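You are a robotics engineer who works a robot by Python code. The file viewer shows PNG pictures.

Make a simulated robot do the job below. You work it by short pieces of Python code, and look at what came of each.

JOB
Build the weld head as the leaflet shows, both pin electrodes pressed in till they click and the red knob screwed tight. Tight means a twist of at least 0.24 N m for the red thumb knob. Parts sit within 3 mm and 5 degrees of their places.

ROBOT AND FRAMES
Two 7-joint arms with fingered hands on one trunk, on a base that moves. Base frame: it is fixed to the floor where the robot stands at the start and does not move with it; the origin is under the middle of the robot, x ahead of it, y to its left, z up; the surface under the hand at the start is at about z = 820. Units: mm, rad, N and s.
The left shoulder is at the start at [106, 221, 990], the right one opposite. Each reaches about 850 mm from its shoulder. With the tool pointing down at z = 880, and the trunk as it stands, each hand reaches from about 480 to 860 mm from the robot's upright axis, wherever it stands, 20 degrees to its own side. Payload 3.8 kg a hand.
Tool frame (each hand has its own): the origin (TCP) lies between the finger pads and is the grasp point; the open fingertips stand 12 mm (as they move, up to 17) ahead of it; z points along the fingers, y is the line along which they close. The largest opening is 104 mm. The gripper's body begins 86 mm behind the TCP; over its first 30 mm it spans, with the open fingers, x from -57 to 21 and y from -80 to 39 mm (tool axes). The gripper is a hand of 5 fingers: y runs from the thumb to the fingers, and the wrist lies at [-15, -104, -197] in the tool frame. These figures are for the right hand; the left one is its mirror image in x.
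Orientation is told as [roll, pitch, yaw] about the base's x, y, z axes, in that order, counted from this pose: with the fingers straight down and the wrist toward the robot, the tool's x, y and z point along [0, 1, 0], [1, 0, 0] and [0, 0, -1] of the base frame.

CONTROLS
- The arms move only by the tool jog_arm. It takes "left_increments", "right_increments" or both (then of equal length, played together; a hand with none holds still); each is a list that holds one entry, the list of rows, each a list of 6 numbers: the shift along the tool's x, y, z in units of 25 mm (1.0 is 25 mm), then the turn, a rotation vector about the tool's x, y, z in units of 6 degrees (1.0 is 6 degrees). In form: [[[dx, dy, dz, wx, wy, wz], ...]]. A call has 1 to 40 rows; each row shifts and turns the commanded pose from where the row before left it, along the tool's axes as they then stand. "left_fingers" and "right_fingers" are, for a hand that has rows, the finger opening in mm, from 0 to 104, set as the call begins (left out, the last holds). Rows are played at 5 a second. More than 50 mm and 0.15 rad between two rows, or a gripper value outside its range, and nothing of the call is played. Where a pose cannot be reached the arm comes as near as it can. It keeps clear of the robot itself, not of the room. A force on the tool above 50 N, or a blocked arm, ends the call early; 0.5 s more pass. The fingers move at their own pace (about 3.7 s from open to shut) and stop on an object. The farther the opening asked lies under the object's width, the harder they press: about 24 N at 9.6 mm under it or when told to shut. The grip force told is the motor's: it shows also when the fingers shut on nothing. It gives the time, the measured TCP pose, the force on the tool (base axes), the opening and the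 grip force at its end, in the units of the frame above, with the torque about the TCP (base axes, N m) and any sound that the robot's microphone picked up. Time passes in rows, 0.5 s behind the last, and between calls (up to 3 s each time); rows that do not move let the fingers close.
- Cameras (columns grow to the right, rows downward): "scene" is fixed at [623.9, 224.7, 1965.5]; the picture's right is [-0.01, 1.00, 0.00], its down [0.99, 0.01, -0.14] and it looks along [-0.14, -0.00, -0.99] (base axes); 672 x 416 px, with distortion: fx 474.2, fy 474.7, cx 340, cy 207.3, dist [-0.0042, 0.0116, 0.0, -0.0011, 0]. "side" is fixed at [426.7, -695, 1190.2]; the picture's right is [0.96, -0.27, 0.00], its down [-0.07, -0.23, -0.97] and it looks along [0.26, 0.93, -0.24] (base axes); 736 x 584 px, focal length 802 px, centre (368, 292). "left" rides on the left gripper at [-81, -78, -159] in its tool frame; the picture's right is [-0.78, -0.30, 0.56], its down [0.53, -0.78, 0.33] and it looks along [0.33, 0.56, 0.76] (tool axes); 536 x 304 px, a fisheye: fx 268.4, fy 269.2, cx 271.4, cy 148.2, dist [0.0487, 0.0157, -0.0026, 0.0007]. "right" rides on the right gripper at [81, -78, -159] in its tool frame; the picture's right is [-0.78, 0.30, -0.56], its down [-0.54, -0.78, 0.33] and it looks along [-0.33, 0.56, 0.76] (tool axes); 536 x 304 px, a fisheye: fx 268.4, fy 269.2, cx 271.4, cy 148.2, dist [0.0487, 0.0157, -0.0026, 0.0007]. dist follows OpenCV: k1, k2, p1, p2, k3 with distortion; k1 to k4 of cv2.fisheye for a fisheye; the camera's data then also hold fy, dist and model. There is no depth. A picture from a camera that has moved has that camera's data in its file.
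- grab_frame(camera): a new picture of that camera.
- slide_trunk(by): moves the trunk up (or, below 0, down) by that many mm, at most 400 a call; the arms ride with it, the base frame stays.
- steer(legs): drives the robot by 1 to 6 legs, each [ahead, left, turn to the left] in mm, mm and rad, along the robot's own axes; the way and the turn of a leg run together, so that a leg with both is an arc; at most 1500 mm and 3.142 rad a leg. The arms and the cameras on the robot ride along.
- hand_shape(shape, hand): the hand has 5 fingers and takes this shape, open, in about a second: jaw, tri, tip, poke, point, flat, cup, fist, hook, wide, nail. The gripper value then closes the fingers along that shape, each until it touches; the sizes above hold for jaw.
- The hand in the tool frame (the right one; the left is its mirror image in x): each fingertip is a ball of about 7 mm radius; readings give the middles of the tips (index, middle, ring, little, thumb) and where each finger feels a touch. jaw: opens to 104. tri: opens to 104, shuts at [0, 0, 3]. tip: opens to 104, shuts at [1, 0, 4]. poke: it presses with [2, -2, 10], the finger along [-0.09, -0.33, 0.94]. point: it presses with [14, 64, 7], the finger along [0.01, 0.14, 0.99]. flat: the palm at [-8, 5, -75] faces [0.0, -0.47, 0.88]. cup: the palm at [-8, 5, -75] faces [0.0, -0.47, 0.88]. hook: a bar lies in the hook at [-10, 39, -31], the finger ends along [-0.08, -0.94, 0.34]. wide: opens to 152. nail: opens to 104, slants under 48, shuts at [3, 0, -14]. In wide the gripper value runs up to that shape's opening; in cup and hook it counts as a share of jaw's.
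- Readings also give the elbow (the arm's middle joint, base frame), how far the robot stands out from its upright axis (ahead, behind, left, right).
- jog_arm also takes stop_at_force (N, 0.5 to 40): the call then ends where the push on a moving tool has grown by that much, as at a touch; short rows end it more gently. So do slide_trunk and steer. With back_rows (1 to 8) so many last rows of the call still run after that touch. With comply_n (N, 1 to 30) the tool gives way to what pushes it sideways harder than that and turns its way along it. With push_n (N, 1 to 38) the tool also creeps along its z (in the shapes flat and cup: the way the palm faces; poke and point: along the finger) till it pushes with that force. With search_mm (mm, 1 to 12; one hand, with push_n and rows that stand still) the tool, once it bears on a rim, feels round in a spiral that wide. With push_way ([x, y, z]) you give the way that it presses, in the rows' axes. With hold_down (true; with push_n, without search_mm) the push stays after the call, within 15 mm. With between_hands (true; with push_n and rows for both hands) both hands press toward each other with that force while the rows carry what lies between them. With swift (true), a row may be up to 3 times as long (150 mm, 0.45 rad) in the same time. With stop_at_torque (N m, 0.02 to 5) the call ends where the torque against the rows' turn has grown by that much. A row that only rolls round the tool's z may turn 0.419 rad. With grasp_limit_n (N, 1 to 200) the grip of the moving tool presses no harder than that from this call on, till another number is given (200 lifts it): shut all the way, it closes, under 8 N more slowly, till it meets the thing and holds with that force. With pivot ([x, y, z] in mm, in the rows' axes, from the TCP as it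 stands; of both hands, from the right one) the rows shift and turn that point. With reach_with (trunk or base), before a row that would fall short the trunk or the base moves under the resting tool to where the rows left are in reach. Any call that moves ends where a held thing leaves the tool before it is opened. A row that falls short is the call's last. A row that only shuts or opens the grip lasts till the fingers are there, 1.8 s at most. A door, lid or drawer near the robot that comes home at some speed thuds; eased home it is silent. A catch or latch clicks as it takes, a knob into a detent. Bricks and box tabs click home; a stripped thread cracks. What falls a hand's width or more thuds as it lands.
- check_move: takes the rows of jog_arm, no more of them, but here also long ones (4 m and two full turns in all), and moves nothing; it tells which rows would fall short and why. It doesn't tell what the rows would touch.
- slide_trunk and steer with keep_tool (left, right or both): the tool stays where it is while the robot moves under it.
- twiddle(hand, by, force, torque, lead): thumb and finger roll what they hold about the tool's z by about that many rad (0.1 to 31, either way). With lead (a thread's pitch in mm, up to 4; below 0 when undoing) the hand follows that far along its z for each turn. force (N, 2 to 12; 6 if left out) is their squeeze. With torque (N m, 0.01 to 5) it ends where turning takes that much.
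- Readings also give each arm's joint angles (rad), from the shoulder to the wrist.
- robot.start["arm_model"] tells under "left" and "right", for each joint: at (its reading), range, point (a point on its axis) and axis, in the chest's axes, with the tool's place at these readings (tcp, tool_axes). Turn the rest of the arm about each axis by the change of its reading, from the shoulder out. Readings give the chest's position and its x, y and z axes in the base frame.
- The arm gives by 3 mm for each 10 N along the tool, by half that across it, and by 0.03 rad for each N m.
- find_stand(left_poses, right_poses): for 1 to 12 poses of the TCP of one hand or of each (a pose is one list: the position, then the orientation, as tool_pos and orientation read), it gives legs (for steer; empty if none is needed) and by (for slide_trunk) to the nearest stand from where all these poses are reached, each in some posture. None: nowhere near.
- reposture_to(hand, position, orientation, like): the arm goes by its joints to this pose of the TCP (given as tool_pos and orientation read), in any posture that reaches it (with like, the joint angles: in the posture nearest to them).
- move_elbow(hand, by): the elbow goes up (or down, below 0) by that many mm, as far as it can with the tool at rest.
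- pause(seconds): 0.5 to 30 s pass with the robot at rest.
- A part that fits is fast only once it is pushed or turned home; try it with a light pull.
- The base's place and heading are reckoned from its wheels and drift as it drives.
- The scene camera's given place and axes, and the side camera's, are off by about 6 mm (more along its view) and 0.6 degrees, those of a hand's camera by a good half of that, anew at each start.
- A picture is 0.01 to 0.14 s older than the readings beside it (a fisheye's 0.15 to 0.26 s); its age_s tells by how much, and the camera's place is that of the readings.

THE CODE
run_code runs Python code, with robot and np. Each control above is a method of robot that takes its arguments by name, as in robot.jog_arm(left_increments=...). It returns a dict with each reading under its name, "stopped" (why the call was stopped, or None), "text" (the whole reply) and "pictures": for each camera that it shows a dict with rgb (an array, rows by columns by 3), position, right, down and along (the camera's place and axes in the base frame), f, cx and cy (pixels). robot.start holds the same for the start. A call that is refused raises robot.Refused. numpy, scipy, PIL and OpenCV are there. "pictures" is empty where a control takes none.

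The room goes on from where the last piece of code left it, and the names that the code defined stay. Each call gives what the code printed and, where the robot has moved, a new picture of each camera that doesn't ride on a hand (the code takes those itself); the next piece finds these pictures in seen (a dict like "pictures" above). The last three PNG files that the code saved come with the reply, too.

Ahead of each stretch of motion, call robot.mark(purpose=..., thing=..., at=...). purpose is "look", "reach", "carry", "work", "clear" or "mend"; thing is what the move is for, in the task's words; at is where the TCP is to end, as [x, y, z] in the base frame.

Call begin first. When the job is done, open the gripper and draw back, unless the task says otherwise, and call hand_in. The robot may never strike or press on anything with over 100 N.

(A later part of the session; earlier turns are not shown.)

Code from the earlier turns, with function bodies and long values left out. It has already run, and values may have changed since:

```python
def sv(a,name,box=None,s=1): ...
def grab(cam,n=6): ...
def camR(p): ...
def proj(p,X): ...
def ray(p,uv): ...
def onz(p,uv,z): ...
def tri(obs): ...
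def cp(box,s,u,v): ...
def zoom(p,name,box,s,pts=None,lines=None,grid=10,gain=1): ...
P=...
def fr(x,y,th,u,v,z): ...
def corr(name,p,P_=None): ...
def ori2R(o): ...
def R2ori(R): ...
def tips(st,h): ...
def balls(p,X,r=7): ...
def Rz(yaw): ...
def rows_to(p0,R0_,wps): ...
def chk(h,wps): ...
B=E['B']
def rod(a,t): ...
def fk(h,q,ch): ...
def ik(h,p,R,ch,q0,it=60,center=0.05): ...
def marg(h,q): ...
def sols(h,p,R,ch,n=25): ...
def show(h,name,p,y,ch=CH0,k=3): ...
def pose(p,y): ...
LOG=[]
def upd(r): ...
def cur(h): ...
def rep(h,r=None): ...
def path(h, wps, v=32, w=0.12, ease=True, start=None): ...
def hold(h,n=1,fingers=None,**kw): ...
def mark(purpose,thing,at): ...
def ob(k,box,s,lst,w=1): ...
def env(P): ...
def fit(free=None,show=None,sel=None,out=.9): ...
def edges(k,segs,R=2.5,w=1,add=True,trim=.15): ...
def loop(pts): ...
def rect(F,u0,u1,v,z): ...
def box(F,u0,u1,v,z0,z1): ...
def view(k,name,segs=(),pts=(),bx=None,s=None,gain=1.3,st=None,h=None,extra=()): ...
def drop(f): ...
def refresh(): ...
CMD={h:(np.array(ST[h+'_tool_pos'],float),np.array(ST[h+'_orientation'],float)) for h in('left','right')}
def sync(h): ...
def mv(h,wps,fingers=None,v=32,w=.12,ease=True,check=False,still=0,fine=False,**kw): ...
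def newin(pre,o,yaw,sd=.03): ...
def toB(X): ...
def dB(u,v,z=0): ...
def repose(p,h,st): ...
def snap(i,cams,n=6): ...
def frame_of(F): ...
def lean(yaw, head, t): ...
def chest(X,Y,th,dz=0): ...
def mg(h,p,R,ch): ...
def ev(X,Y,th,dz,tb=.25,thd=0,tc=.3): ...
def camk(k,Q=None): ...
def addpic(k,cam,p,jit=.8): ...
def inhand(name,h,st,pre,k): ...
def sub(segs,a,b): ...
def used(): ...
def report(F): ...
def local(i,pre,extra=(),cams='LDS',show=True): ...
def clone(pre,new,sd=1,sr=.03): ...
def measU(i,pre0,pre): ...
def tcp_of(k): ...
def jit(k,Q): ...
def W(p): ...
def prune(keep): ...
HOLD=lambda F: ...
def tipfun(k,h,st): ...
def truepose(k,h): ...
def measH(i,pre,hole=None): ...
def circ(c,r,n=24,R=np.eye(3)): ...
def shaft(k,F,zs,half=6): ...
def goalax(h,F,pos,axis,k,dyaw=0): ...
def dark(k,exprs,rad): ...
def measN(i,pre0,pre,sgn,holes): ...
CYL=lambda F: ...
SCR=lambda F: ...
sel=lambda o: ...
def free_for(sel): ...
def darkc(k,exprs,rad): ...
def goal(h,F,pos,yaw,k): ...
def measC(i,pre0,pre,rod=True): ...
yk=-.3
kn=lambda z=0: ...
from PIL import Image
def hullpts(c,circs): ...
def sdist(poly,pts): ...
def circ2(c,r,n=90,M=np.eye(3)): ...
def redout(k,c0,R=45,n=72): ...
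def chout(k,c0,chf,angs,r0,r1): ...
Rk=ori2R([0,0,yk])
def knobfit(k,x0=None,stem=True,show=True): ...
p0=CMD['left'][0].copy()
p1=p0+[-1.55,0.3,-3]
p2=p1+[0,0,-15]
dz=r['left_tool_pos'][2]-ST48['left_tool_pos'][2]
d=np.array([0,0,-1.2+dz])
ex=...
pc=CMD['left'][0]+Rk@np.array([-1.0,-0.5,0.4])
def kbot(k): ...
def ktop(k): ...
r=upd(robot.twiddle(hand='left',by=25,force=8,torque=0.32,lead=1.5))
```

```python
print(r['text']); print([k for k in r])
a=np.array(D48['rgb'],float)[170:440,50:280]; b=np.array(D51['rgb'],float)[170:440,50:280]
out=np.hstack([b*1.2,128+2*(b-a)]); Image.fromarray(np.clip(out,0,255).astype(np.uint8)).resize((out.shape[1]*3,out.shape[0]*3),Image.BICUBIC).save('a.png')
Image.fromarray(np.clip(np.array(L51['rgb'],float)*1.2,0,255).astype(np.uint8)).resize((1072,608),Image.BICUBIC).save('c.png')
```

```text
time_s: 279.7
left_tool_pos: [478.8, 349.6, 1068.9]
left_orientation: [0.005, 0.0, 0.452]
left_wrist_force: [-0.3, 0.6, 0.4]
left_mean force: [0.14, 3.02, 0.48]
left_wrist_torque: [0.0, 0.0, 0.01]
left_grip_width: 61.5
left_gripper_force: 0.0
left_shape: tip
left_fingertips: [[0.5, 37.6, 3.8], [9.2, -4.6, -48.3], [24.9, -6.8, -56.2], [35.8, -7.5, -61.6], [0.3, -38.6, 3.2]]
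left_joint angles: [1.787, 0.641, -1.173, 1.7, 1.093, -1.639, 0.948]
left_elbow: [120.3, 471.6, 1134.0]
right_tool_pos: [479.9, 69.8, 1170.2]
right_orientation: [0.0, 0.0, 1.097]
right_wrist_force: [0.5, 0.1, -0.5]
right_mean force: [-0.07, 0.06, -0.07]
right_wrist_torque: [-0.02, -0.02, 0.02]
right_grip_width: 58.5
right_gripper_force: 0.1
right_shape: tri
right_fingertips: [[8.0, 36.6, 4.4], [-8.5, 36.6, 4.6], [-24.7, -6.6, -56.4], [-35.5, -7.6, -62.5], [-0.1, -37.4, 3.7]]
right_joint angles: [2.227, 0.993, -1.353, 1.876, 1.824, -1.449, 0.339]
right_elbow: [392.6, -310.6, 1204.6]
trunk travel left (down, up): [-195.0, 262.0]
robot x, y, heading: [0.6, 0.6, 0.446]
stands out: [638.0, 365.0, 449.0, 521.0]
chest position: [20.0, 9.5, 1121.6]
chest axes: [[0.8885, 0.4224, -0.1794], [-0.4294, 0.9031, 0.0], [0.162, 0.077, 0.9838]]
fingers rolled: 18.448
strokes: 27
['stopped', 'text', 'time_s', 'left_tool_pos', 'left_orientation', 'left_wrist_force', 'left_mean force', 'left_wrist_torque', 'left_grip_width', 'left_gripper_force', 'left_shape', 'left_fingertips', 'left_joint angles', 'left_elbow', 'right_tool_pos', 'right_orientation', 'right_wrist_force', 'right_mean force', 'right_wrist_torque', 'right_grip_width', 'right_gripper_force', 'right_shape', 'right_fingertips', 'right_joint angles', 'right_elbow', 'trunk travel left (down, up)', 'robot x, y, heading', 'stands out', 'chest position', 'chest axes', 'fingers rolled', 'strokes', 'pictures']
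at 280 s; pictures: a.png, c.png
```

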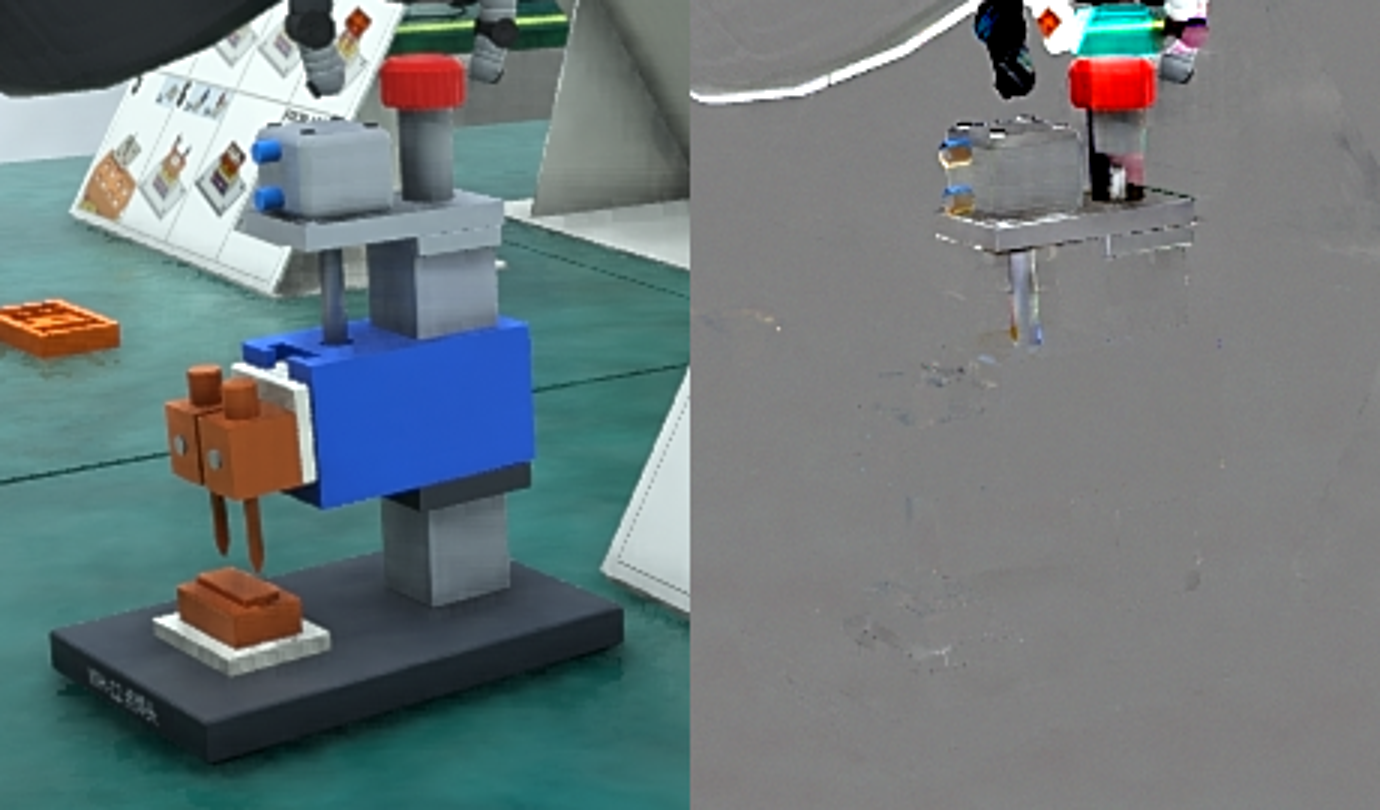

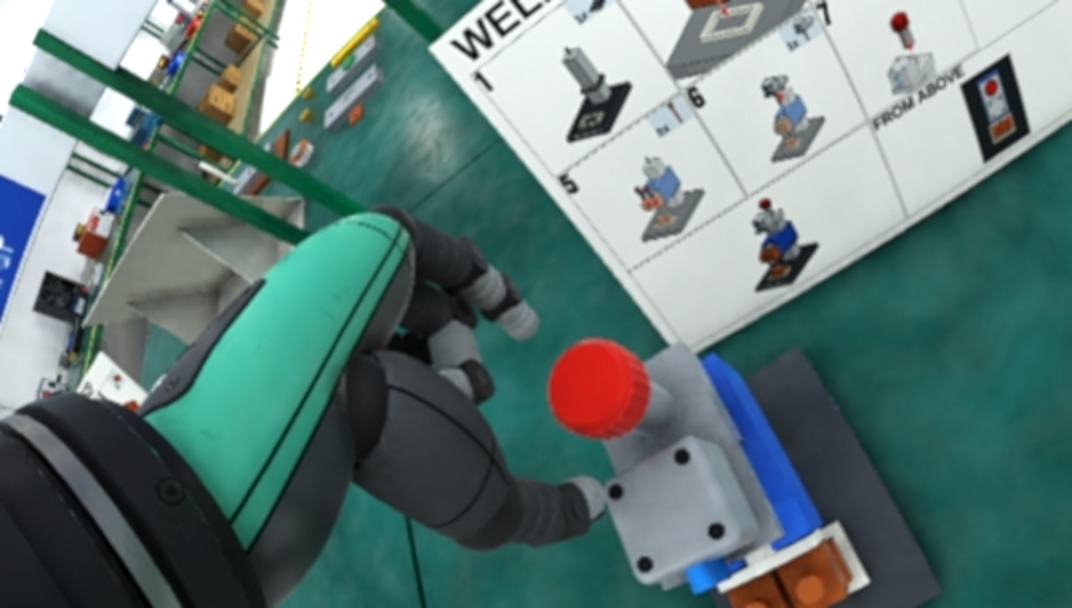

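```python
xk=knobfit('L51',x0=[-20,-4,6,0,0],stem=False,show=False)
st=ST51; Rn=ori2R(st['left_orientation']); print('by model',Rn.T@(W(B(0,0,194.3+48.2))-st['left_tool_pos']))
yg=-0.15
kc=CMD['left'][0]+Rn@xk[:3]; tg=kc-ori2R([0,0,yg])@np.array([0.2,0.4,4.0]); print(kc,tg)
assert np.linalg.norm(tg-[483.3,329.8,1067])<3.5
mark('mend','red thumb knob',tg)
r=upd(robot.hand_shape(shape='tri',hand='left')); rep('left',r); print(r['left_fingertips'])
r=mv('left',[(tg,yg)],fingers=50,w=.12,still=2)
snap(52,['left','side'],n=8)
xk=knobfit('L52',x0=[0,0,4,0,0],stem=False)
print(r['left_fingertips'])
view('D52','b.png',extra=ex[:1],bx=(140,160,235,250),s=10,gain=1.3)
```

```text
L51 head centre in tool [-19.5   -5.11   5.72] tilt [-0.  0.] foot in tool [-19.5   -5.11  53.92] rms 0.23289510141175074
by model [-19.43  -4.72   5.36]
[ 482.71  329.86 1063.08] [ 482.28  329.72 1067.08]
t 280.6 stopped: None | left [478.7, 349.5, 1068.9] [0.005, 0.0, 0.452] F [0.2, 0.6, 0.4] T [0.04, -0.02, -0.02] w 100.0 gf 0.0
[[-9.2, 55.7, 3.6], [9.3, 54.1, 4.3], [24.9, -6.8, -56.2], [35.8, -7.5, -61.6], [-0.3, -58.7, 1.6]]
t 282.5 stopped: None | left [482.0, 330.5, 1066.1] [0.001, 0.004, -0.155] F [0.2, 0.9, 0.1] T [-0.01, 0.02, 0.02] w 50.1 gf 0.0
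    {'left_mean force': [-0.17, -0.25, 0.37], 'right_mean force': [0.02, -0.38, 0.23], "left joints allow a turn about the tool's z of": [1.571, -2.443]}
   meas-cmd [-0.28  0.78 -0.98]
L52 head centre in tool [0.27 0.17 3.46] tilt [-0.  0.] foot in tool [ 0.28  0.17 51.66] rms 0.2993002111714525
a.png L52 box (235, 135) s 8
[[-9.2, 31.6, 4.3], [8.8, 32.3, 4.3], [24.9, -6.8, -56.2], [35.8, -7.5, -61.6], [-0.5, -33.0, 2.8]]
b.png D52 box (140, 160) s 10
at 283 s; pictures: scene, side, a.png, b.png
```

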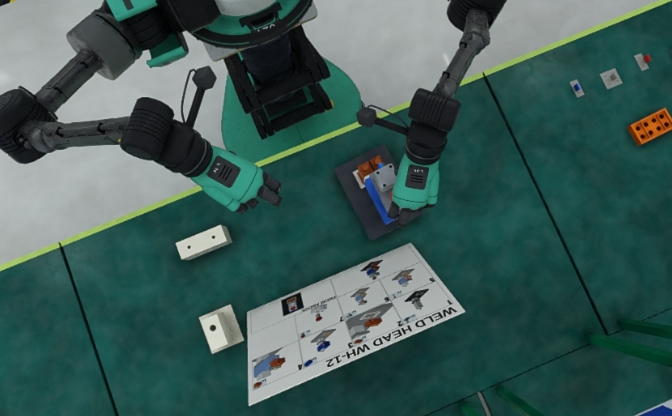

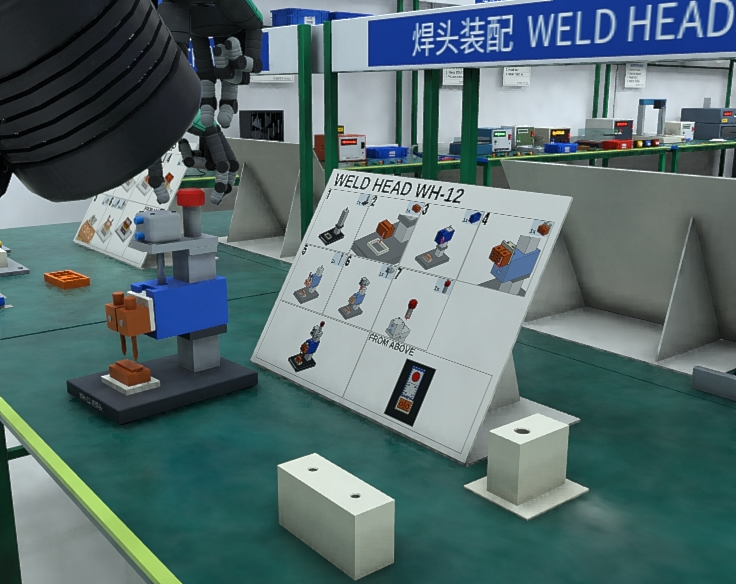

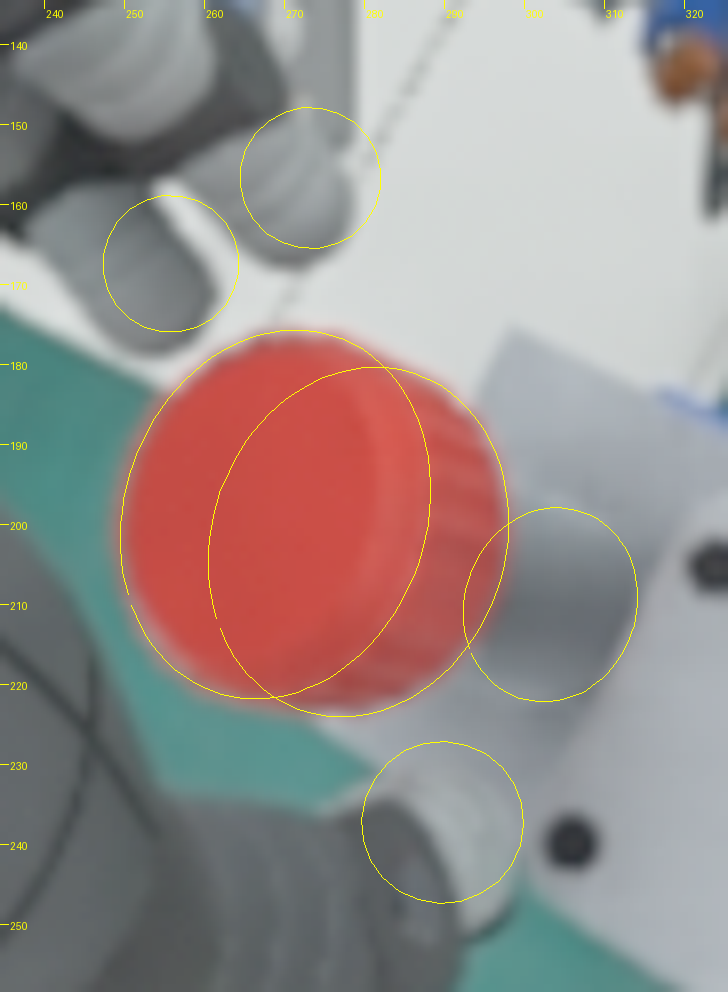

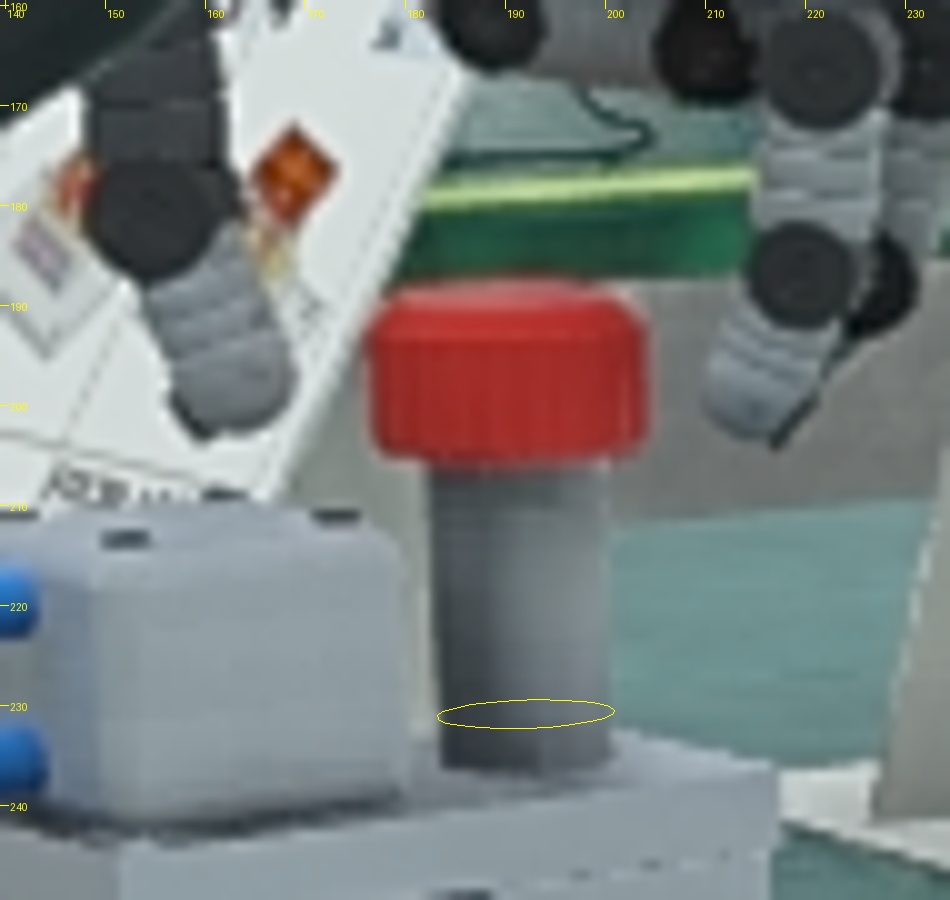

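```python
mark('work','red thumb knob',tg)
r=hold('left',2,fingers=0); print(r['left_fingertips'])
snap(53,['left','side'],n=8)
if r['left_gripper_force']>15 and np.linalg.norm(r['left_wrist_force'])<12:
    r=mv('left',[(CMD['left'][0],yg-0.7)],w=.03,ease=False,stop_at_torque=0.32)
    print(r['left_fingertips'])
    r=upd(robot.pause(seconds=.5)); rep('left',r)
snap(54,['left','side'],n=8)
print(kbot('D52'),kbot('D53'),kbot('D54'))
out=np.hstack([np.array(x['rgb'],float)[150:250,230:330]*1.5 for x in (L53,L54)]); Image.fromarray(np.clip(out,0,255).astype(np.uint8)).resize((1400,700),Image.BICUBIC).save('a.png')
```

```text
t 284.4 stopped: None | left [482.1, 330.3, 1065.9] [-0.001, 0.004, -0.154] F [1.3, -0.1, 0.4] T [-0.01, 0.04, 0.0] w 23.4 gf 17.0
    {'left_mean force': [0.41, -0.28, 0.26], 'left_touch': [[-6.4, 14.8, 3.5], [7.3, 15.8, 3.7], None, None, [0.3, -15.3, 3.9]], 'right_mean force': [0.06, -0.21, -0.09], "left joints allow a turn about the tool's z of": [1.571, -2.443]}
[[-8.5, 18.7, 3.7], [8.5, 20.3, 4.8], [24.6, -6.9, -62.5], [36.1, -7.9, -68.1], [-0.3, -21.0, 2.9]]
t 289.7 stopped: stopped in row 16 (left hand): the torque grew by the amount asked; the commanded pose is now the measured one | left [482.5, 331.3, 1066.7] [-0.001, 0.002, -0.554] F [-0.7, -0.7, 0.7] T [0.0, -0.01, 0.33] w 21.9 gf 24.4
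    {'left_touch': [[-8.1, 15.3, 3.7], [7.7, 14.7, 4.3], None, None, [0.0, -15.7, 3.1]], "left joints allow a turn about the tool's z of": [1.222, -2.793], 'stopped in row 16 (left hand)': 'the torque grew by the amount asked; the commanded pose is now the measured one'}
   meas-cmd [ 0.22  1.58 -0.38]
[[-8.5, 18.7, 3.7], [8.8, 19.4, 4.5], [25.2, -5.3, -64.4], [36.8, -4.9, -71.1], [-0.3, -19.2, 2.9]]
t 290.2 stopped: None | left [482.5, 331.3, 1066.7] [-0.001, 0.002, -0.554] F [-1.2, -1.4, 0.1] T [-0.03, -0.06, 0.37] w 21.9 gf 24.1
    {'left_mean force': [-0.75, -0.86, 0.15], 'left_touch': [[-7.7, 14.8, 3.7], [8.2, 15.3, 4.0], None, None, [-0.2, -15.8, 3.1]], 'right_mean force': [-0.38, -0.01, -0.08]}
205.8438829787234 206.08244829513694 206.26678765880217
at 290 s; pictures: scene, side, a.png
```

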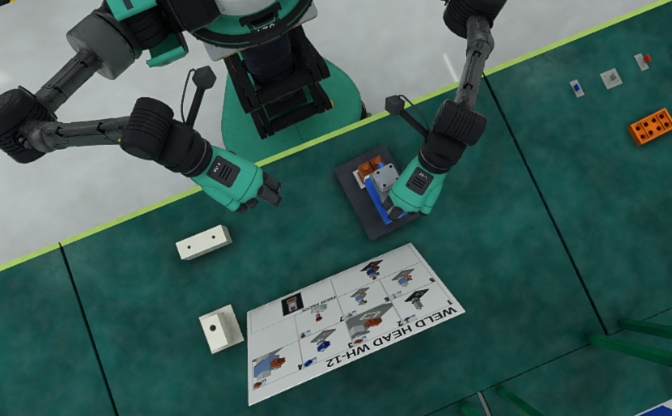

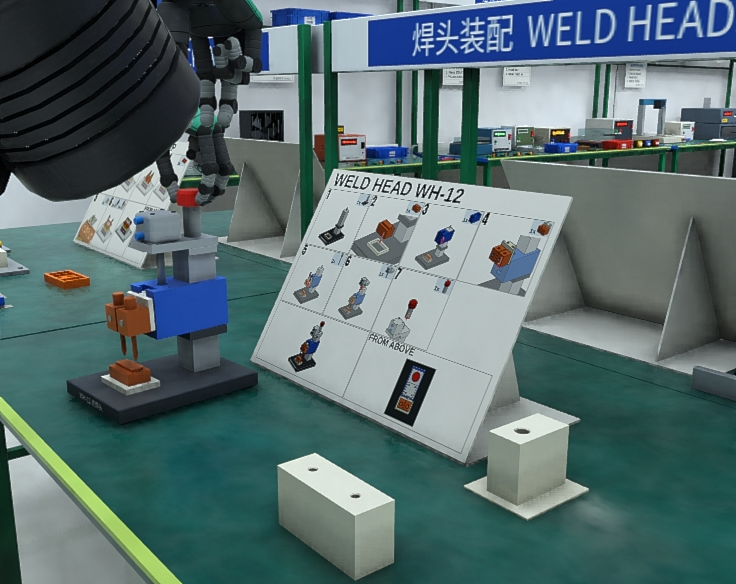

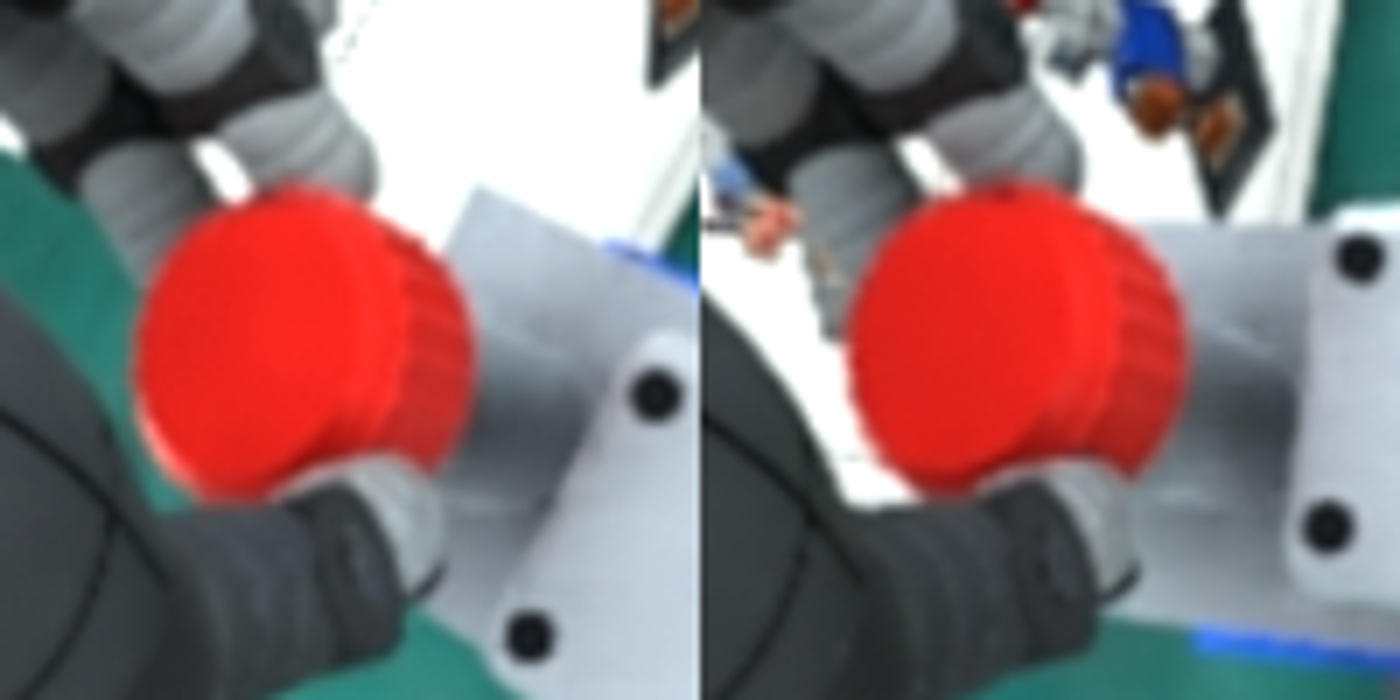

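```python
p0=CMD['left'][0].copy(); y0=CMD['left'][1][2]; pe=np.array([420,420,1170.])
wps=[(p0+[0,0,45],y0),(pe,-0.3)]
mv('left',wps,check=True)
mark('clear','red thumb knob',pe)
r=hold('left',1,fingers=52)
assert r['left_grip_width']>42
r=mv('left',wps,still=2)
snap(55,['left','right','side','scene'],n=10)
print(kbot('D55'))
a=np.array(D45['rgb'],float)[170:440,50:280]; b=np.array(D55['rgb'],float)[170:440,50:280]
out=np.hstack([b*1.2,128+2*(b-a)]); Image.fromarray(np.clip(out,0,255).astype(np.uint8)).resize((out.shape[1]*3,out.shape[0]*3),Image.BICUBIC).save('a.png')
out=np.vstack([np.array(L55['rgb'],float),np.array(R55['rgb'],float)])*1.2
Image.fromarray(np.clip(out,0,255).astype(np.uint8)).resize((1072,1216),Image.BICUBIC).save('b.png')
out=np.array(S55['rgb'],float)[130:340,260:470]*1.3
Image.fromarray(np.clip(out,0,255).astype(np.uint8)).resize((1050,1050),Image.BICUBIC).save('c.png')
```

```text
8 every row is in reach
t 291.9 stopped: None | left [482.7, 331.5, 1066.5] [0.001, 0.004, -0.563] F [-0.1, -0.4, 0.1] T [0.0, -0.01, 0.05] w 51.6 gf 0.0
    {'left_mean force': [0.04, -0.36, 0.1], 'right_mean force': [-0.04, 0.17, 0.02], "left joints allow a turn about the tool's z of": [1.222, -2.793]}
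t 294.1 stopped: None | left [421.1, 419.3, 1169.4] [0.0, -0.003, -0.309] F [0.5, -0.1, 1.4] T [-0.02, -0.03, -0.02] w 51.5 gf 0.1
    {'left_mean force': [-0.18, -0.35, 0.5], 'right_mean force': [-0.3, -0.33, 0.16], "left joints allow a turn about the tool's z of": [1.047, -2.443]}
   meas-cmd [ 1.1 -0.7 -0.6]
205.83928571428572
at 294 s; pictures: scene, side, a.png, b.png, c.png
```

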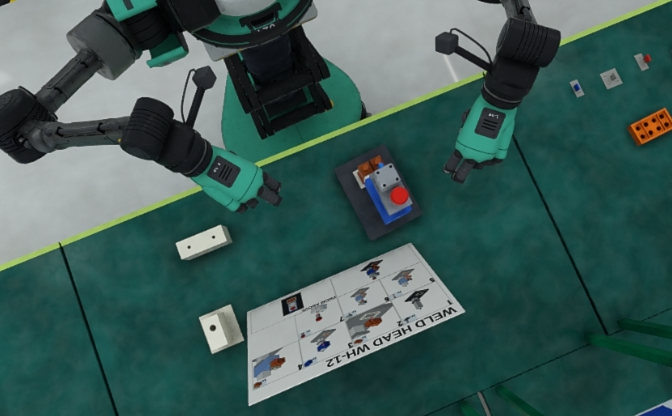

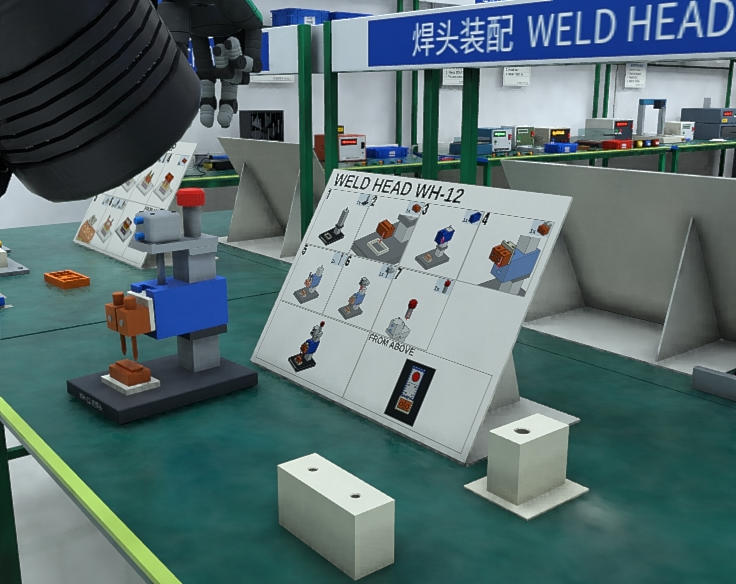

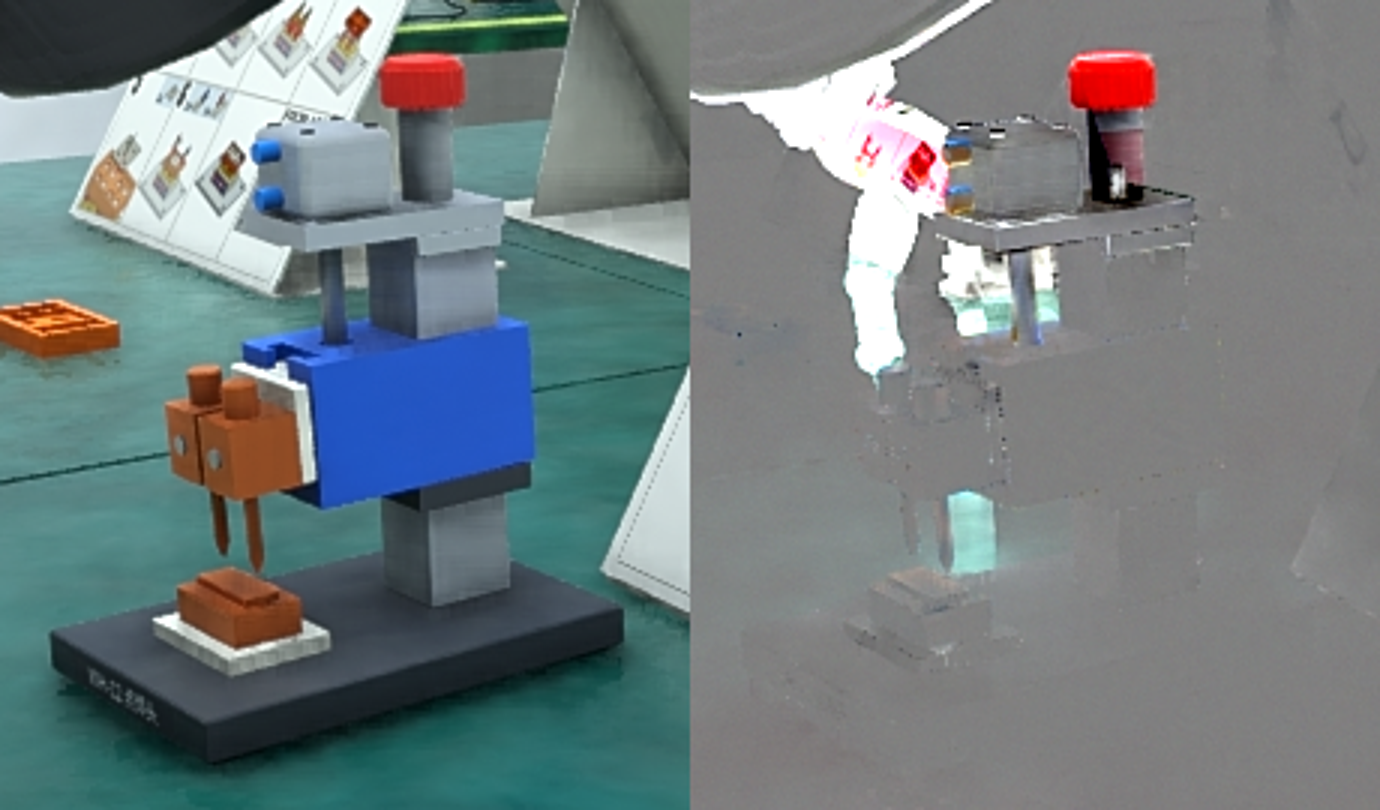

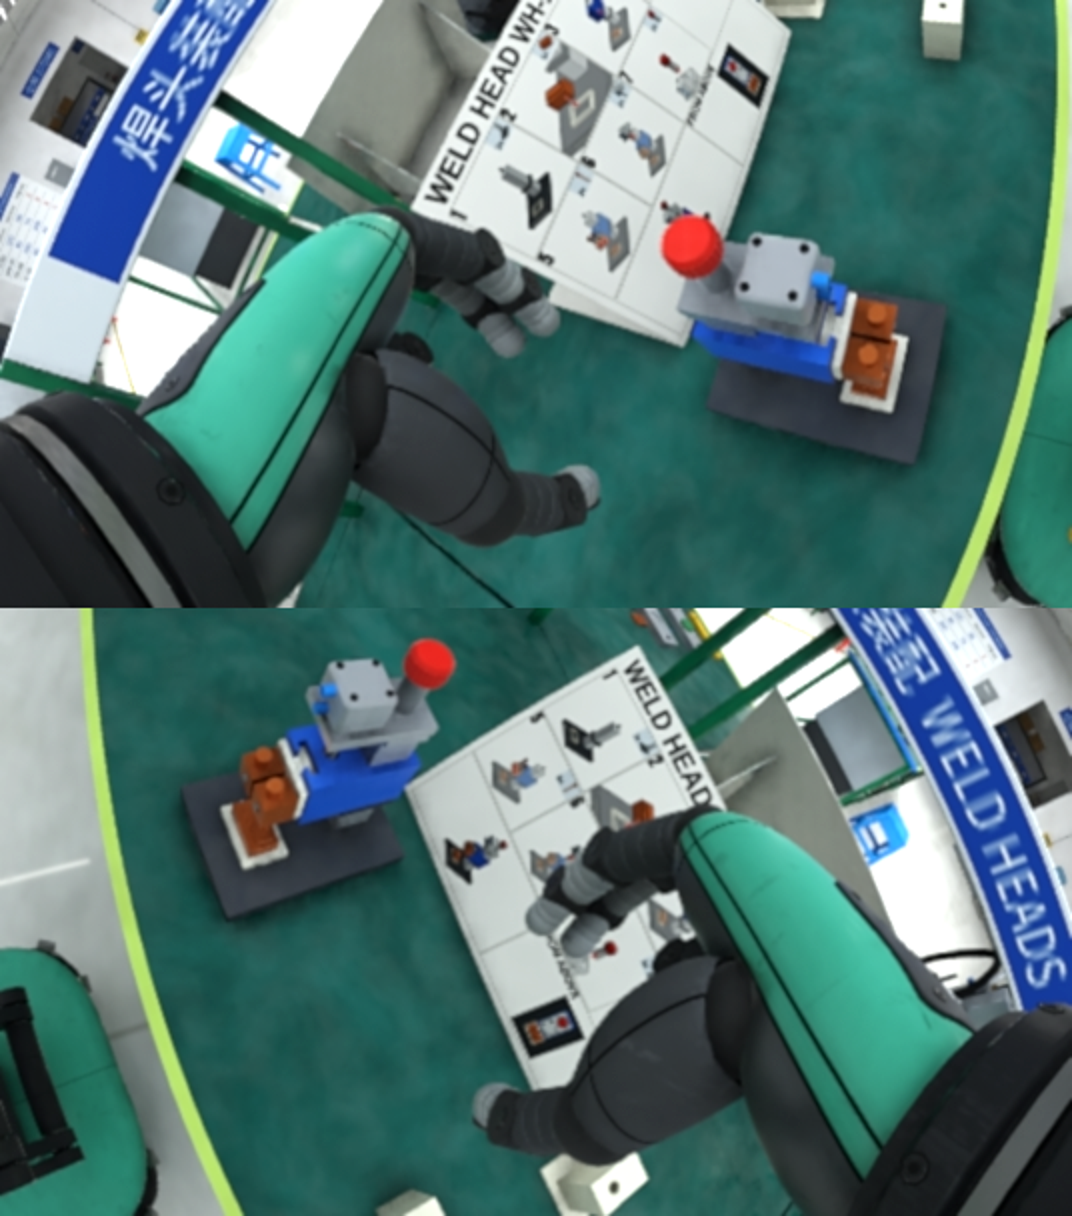

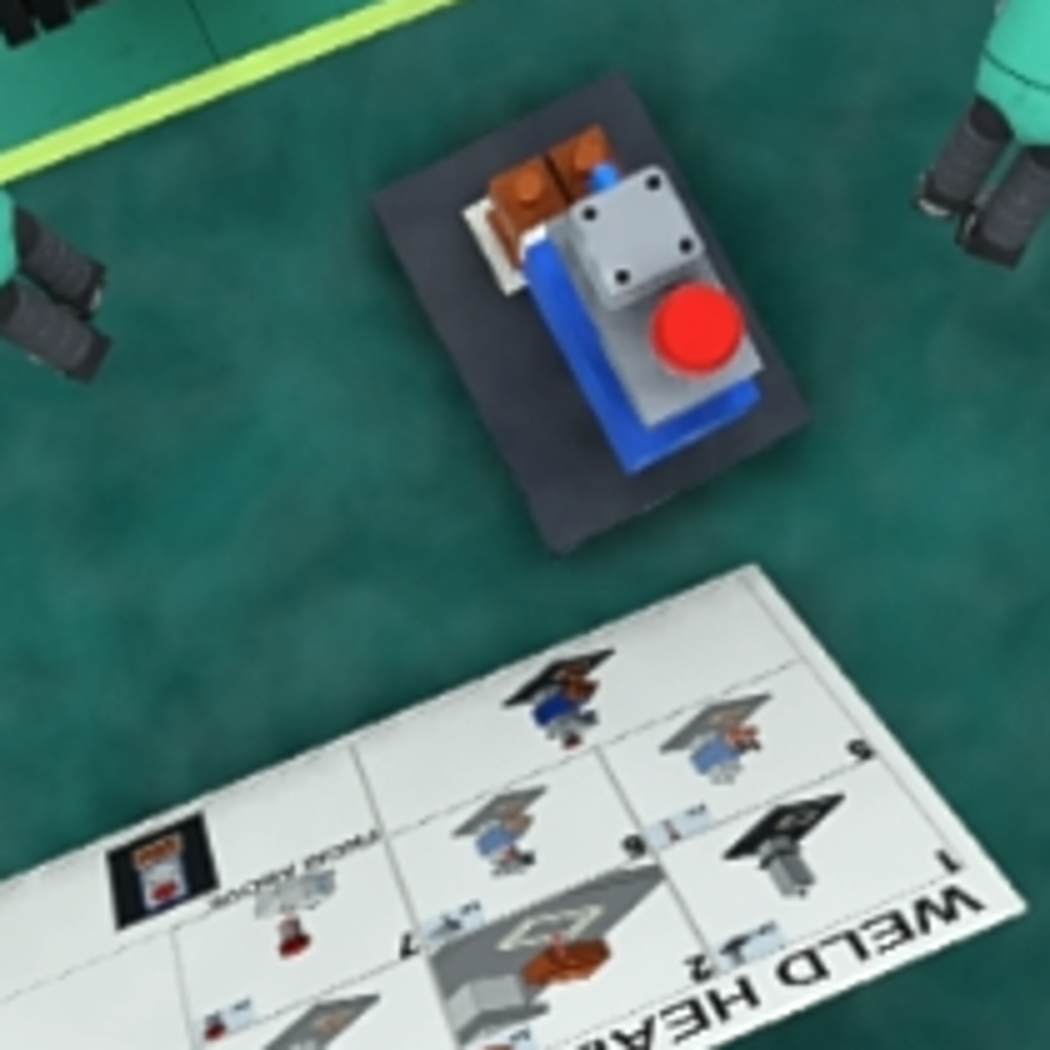

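```python
print([(l['time_s'],l['heard']) for l in LOG if 'heard' in l])
for cam,k,fn in (('scene',S55,'a.png'),('side',D55,'b.png')):
    a=np.array(robot.start['pictures'][cam]['rgb'],float); b=np.array(k['rgb'],float); a*=np.median(b)/np.median(a)
    out=np.hstack([a*1.2,128+1.5*(b-a)]); Image.fromarray(np.clip(out,0,255).astype(np.uint8)).save(fn)
```

```text
[(105.2, 'snap'), (128.2, 'snap')]
at 294 s; pictures: a.png, b.png
```

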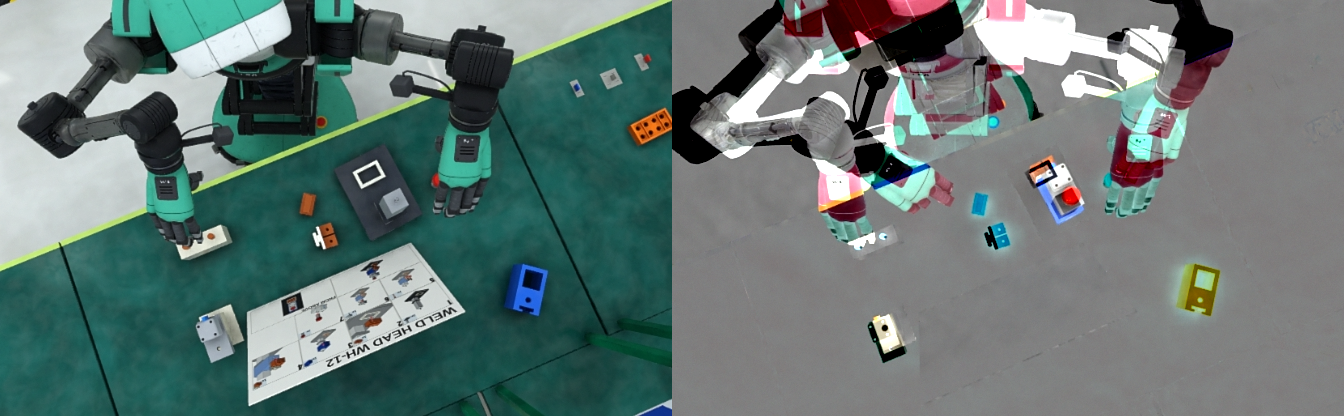

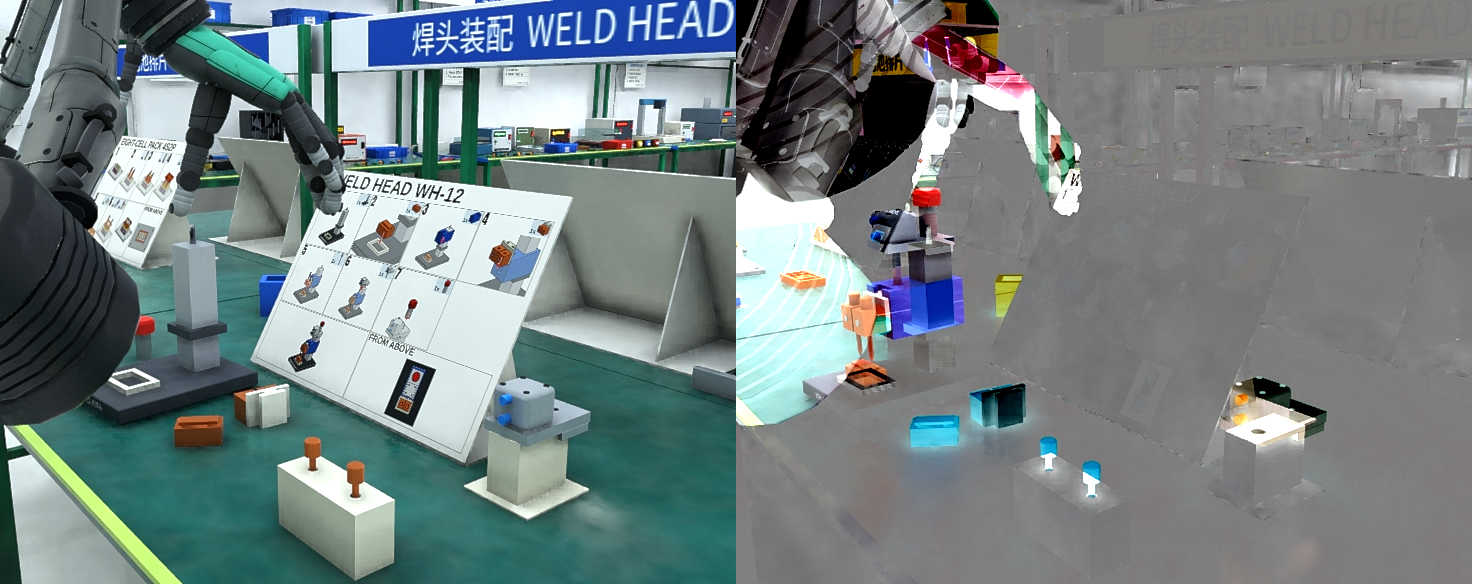

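Request:
hand_in()

```text
Handed in.
```

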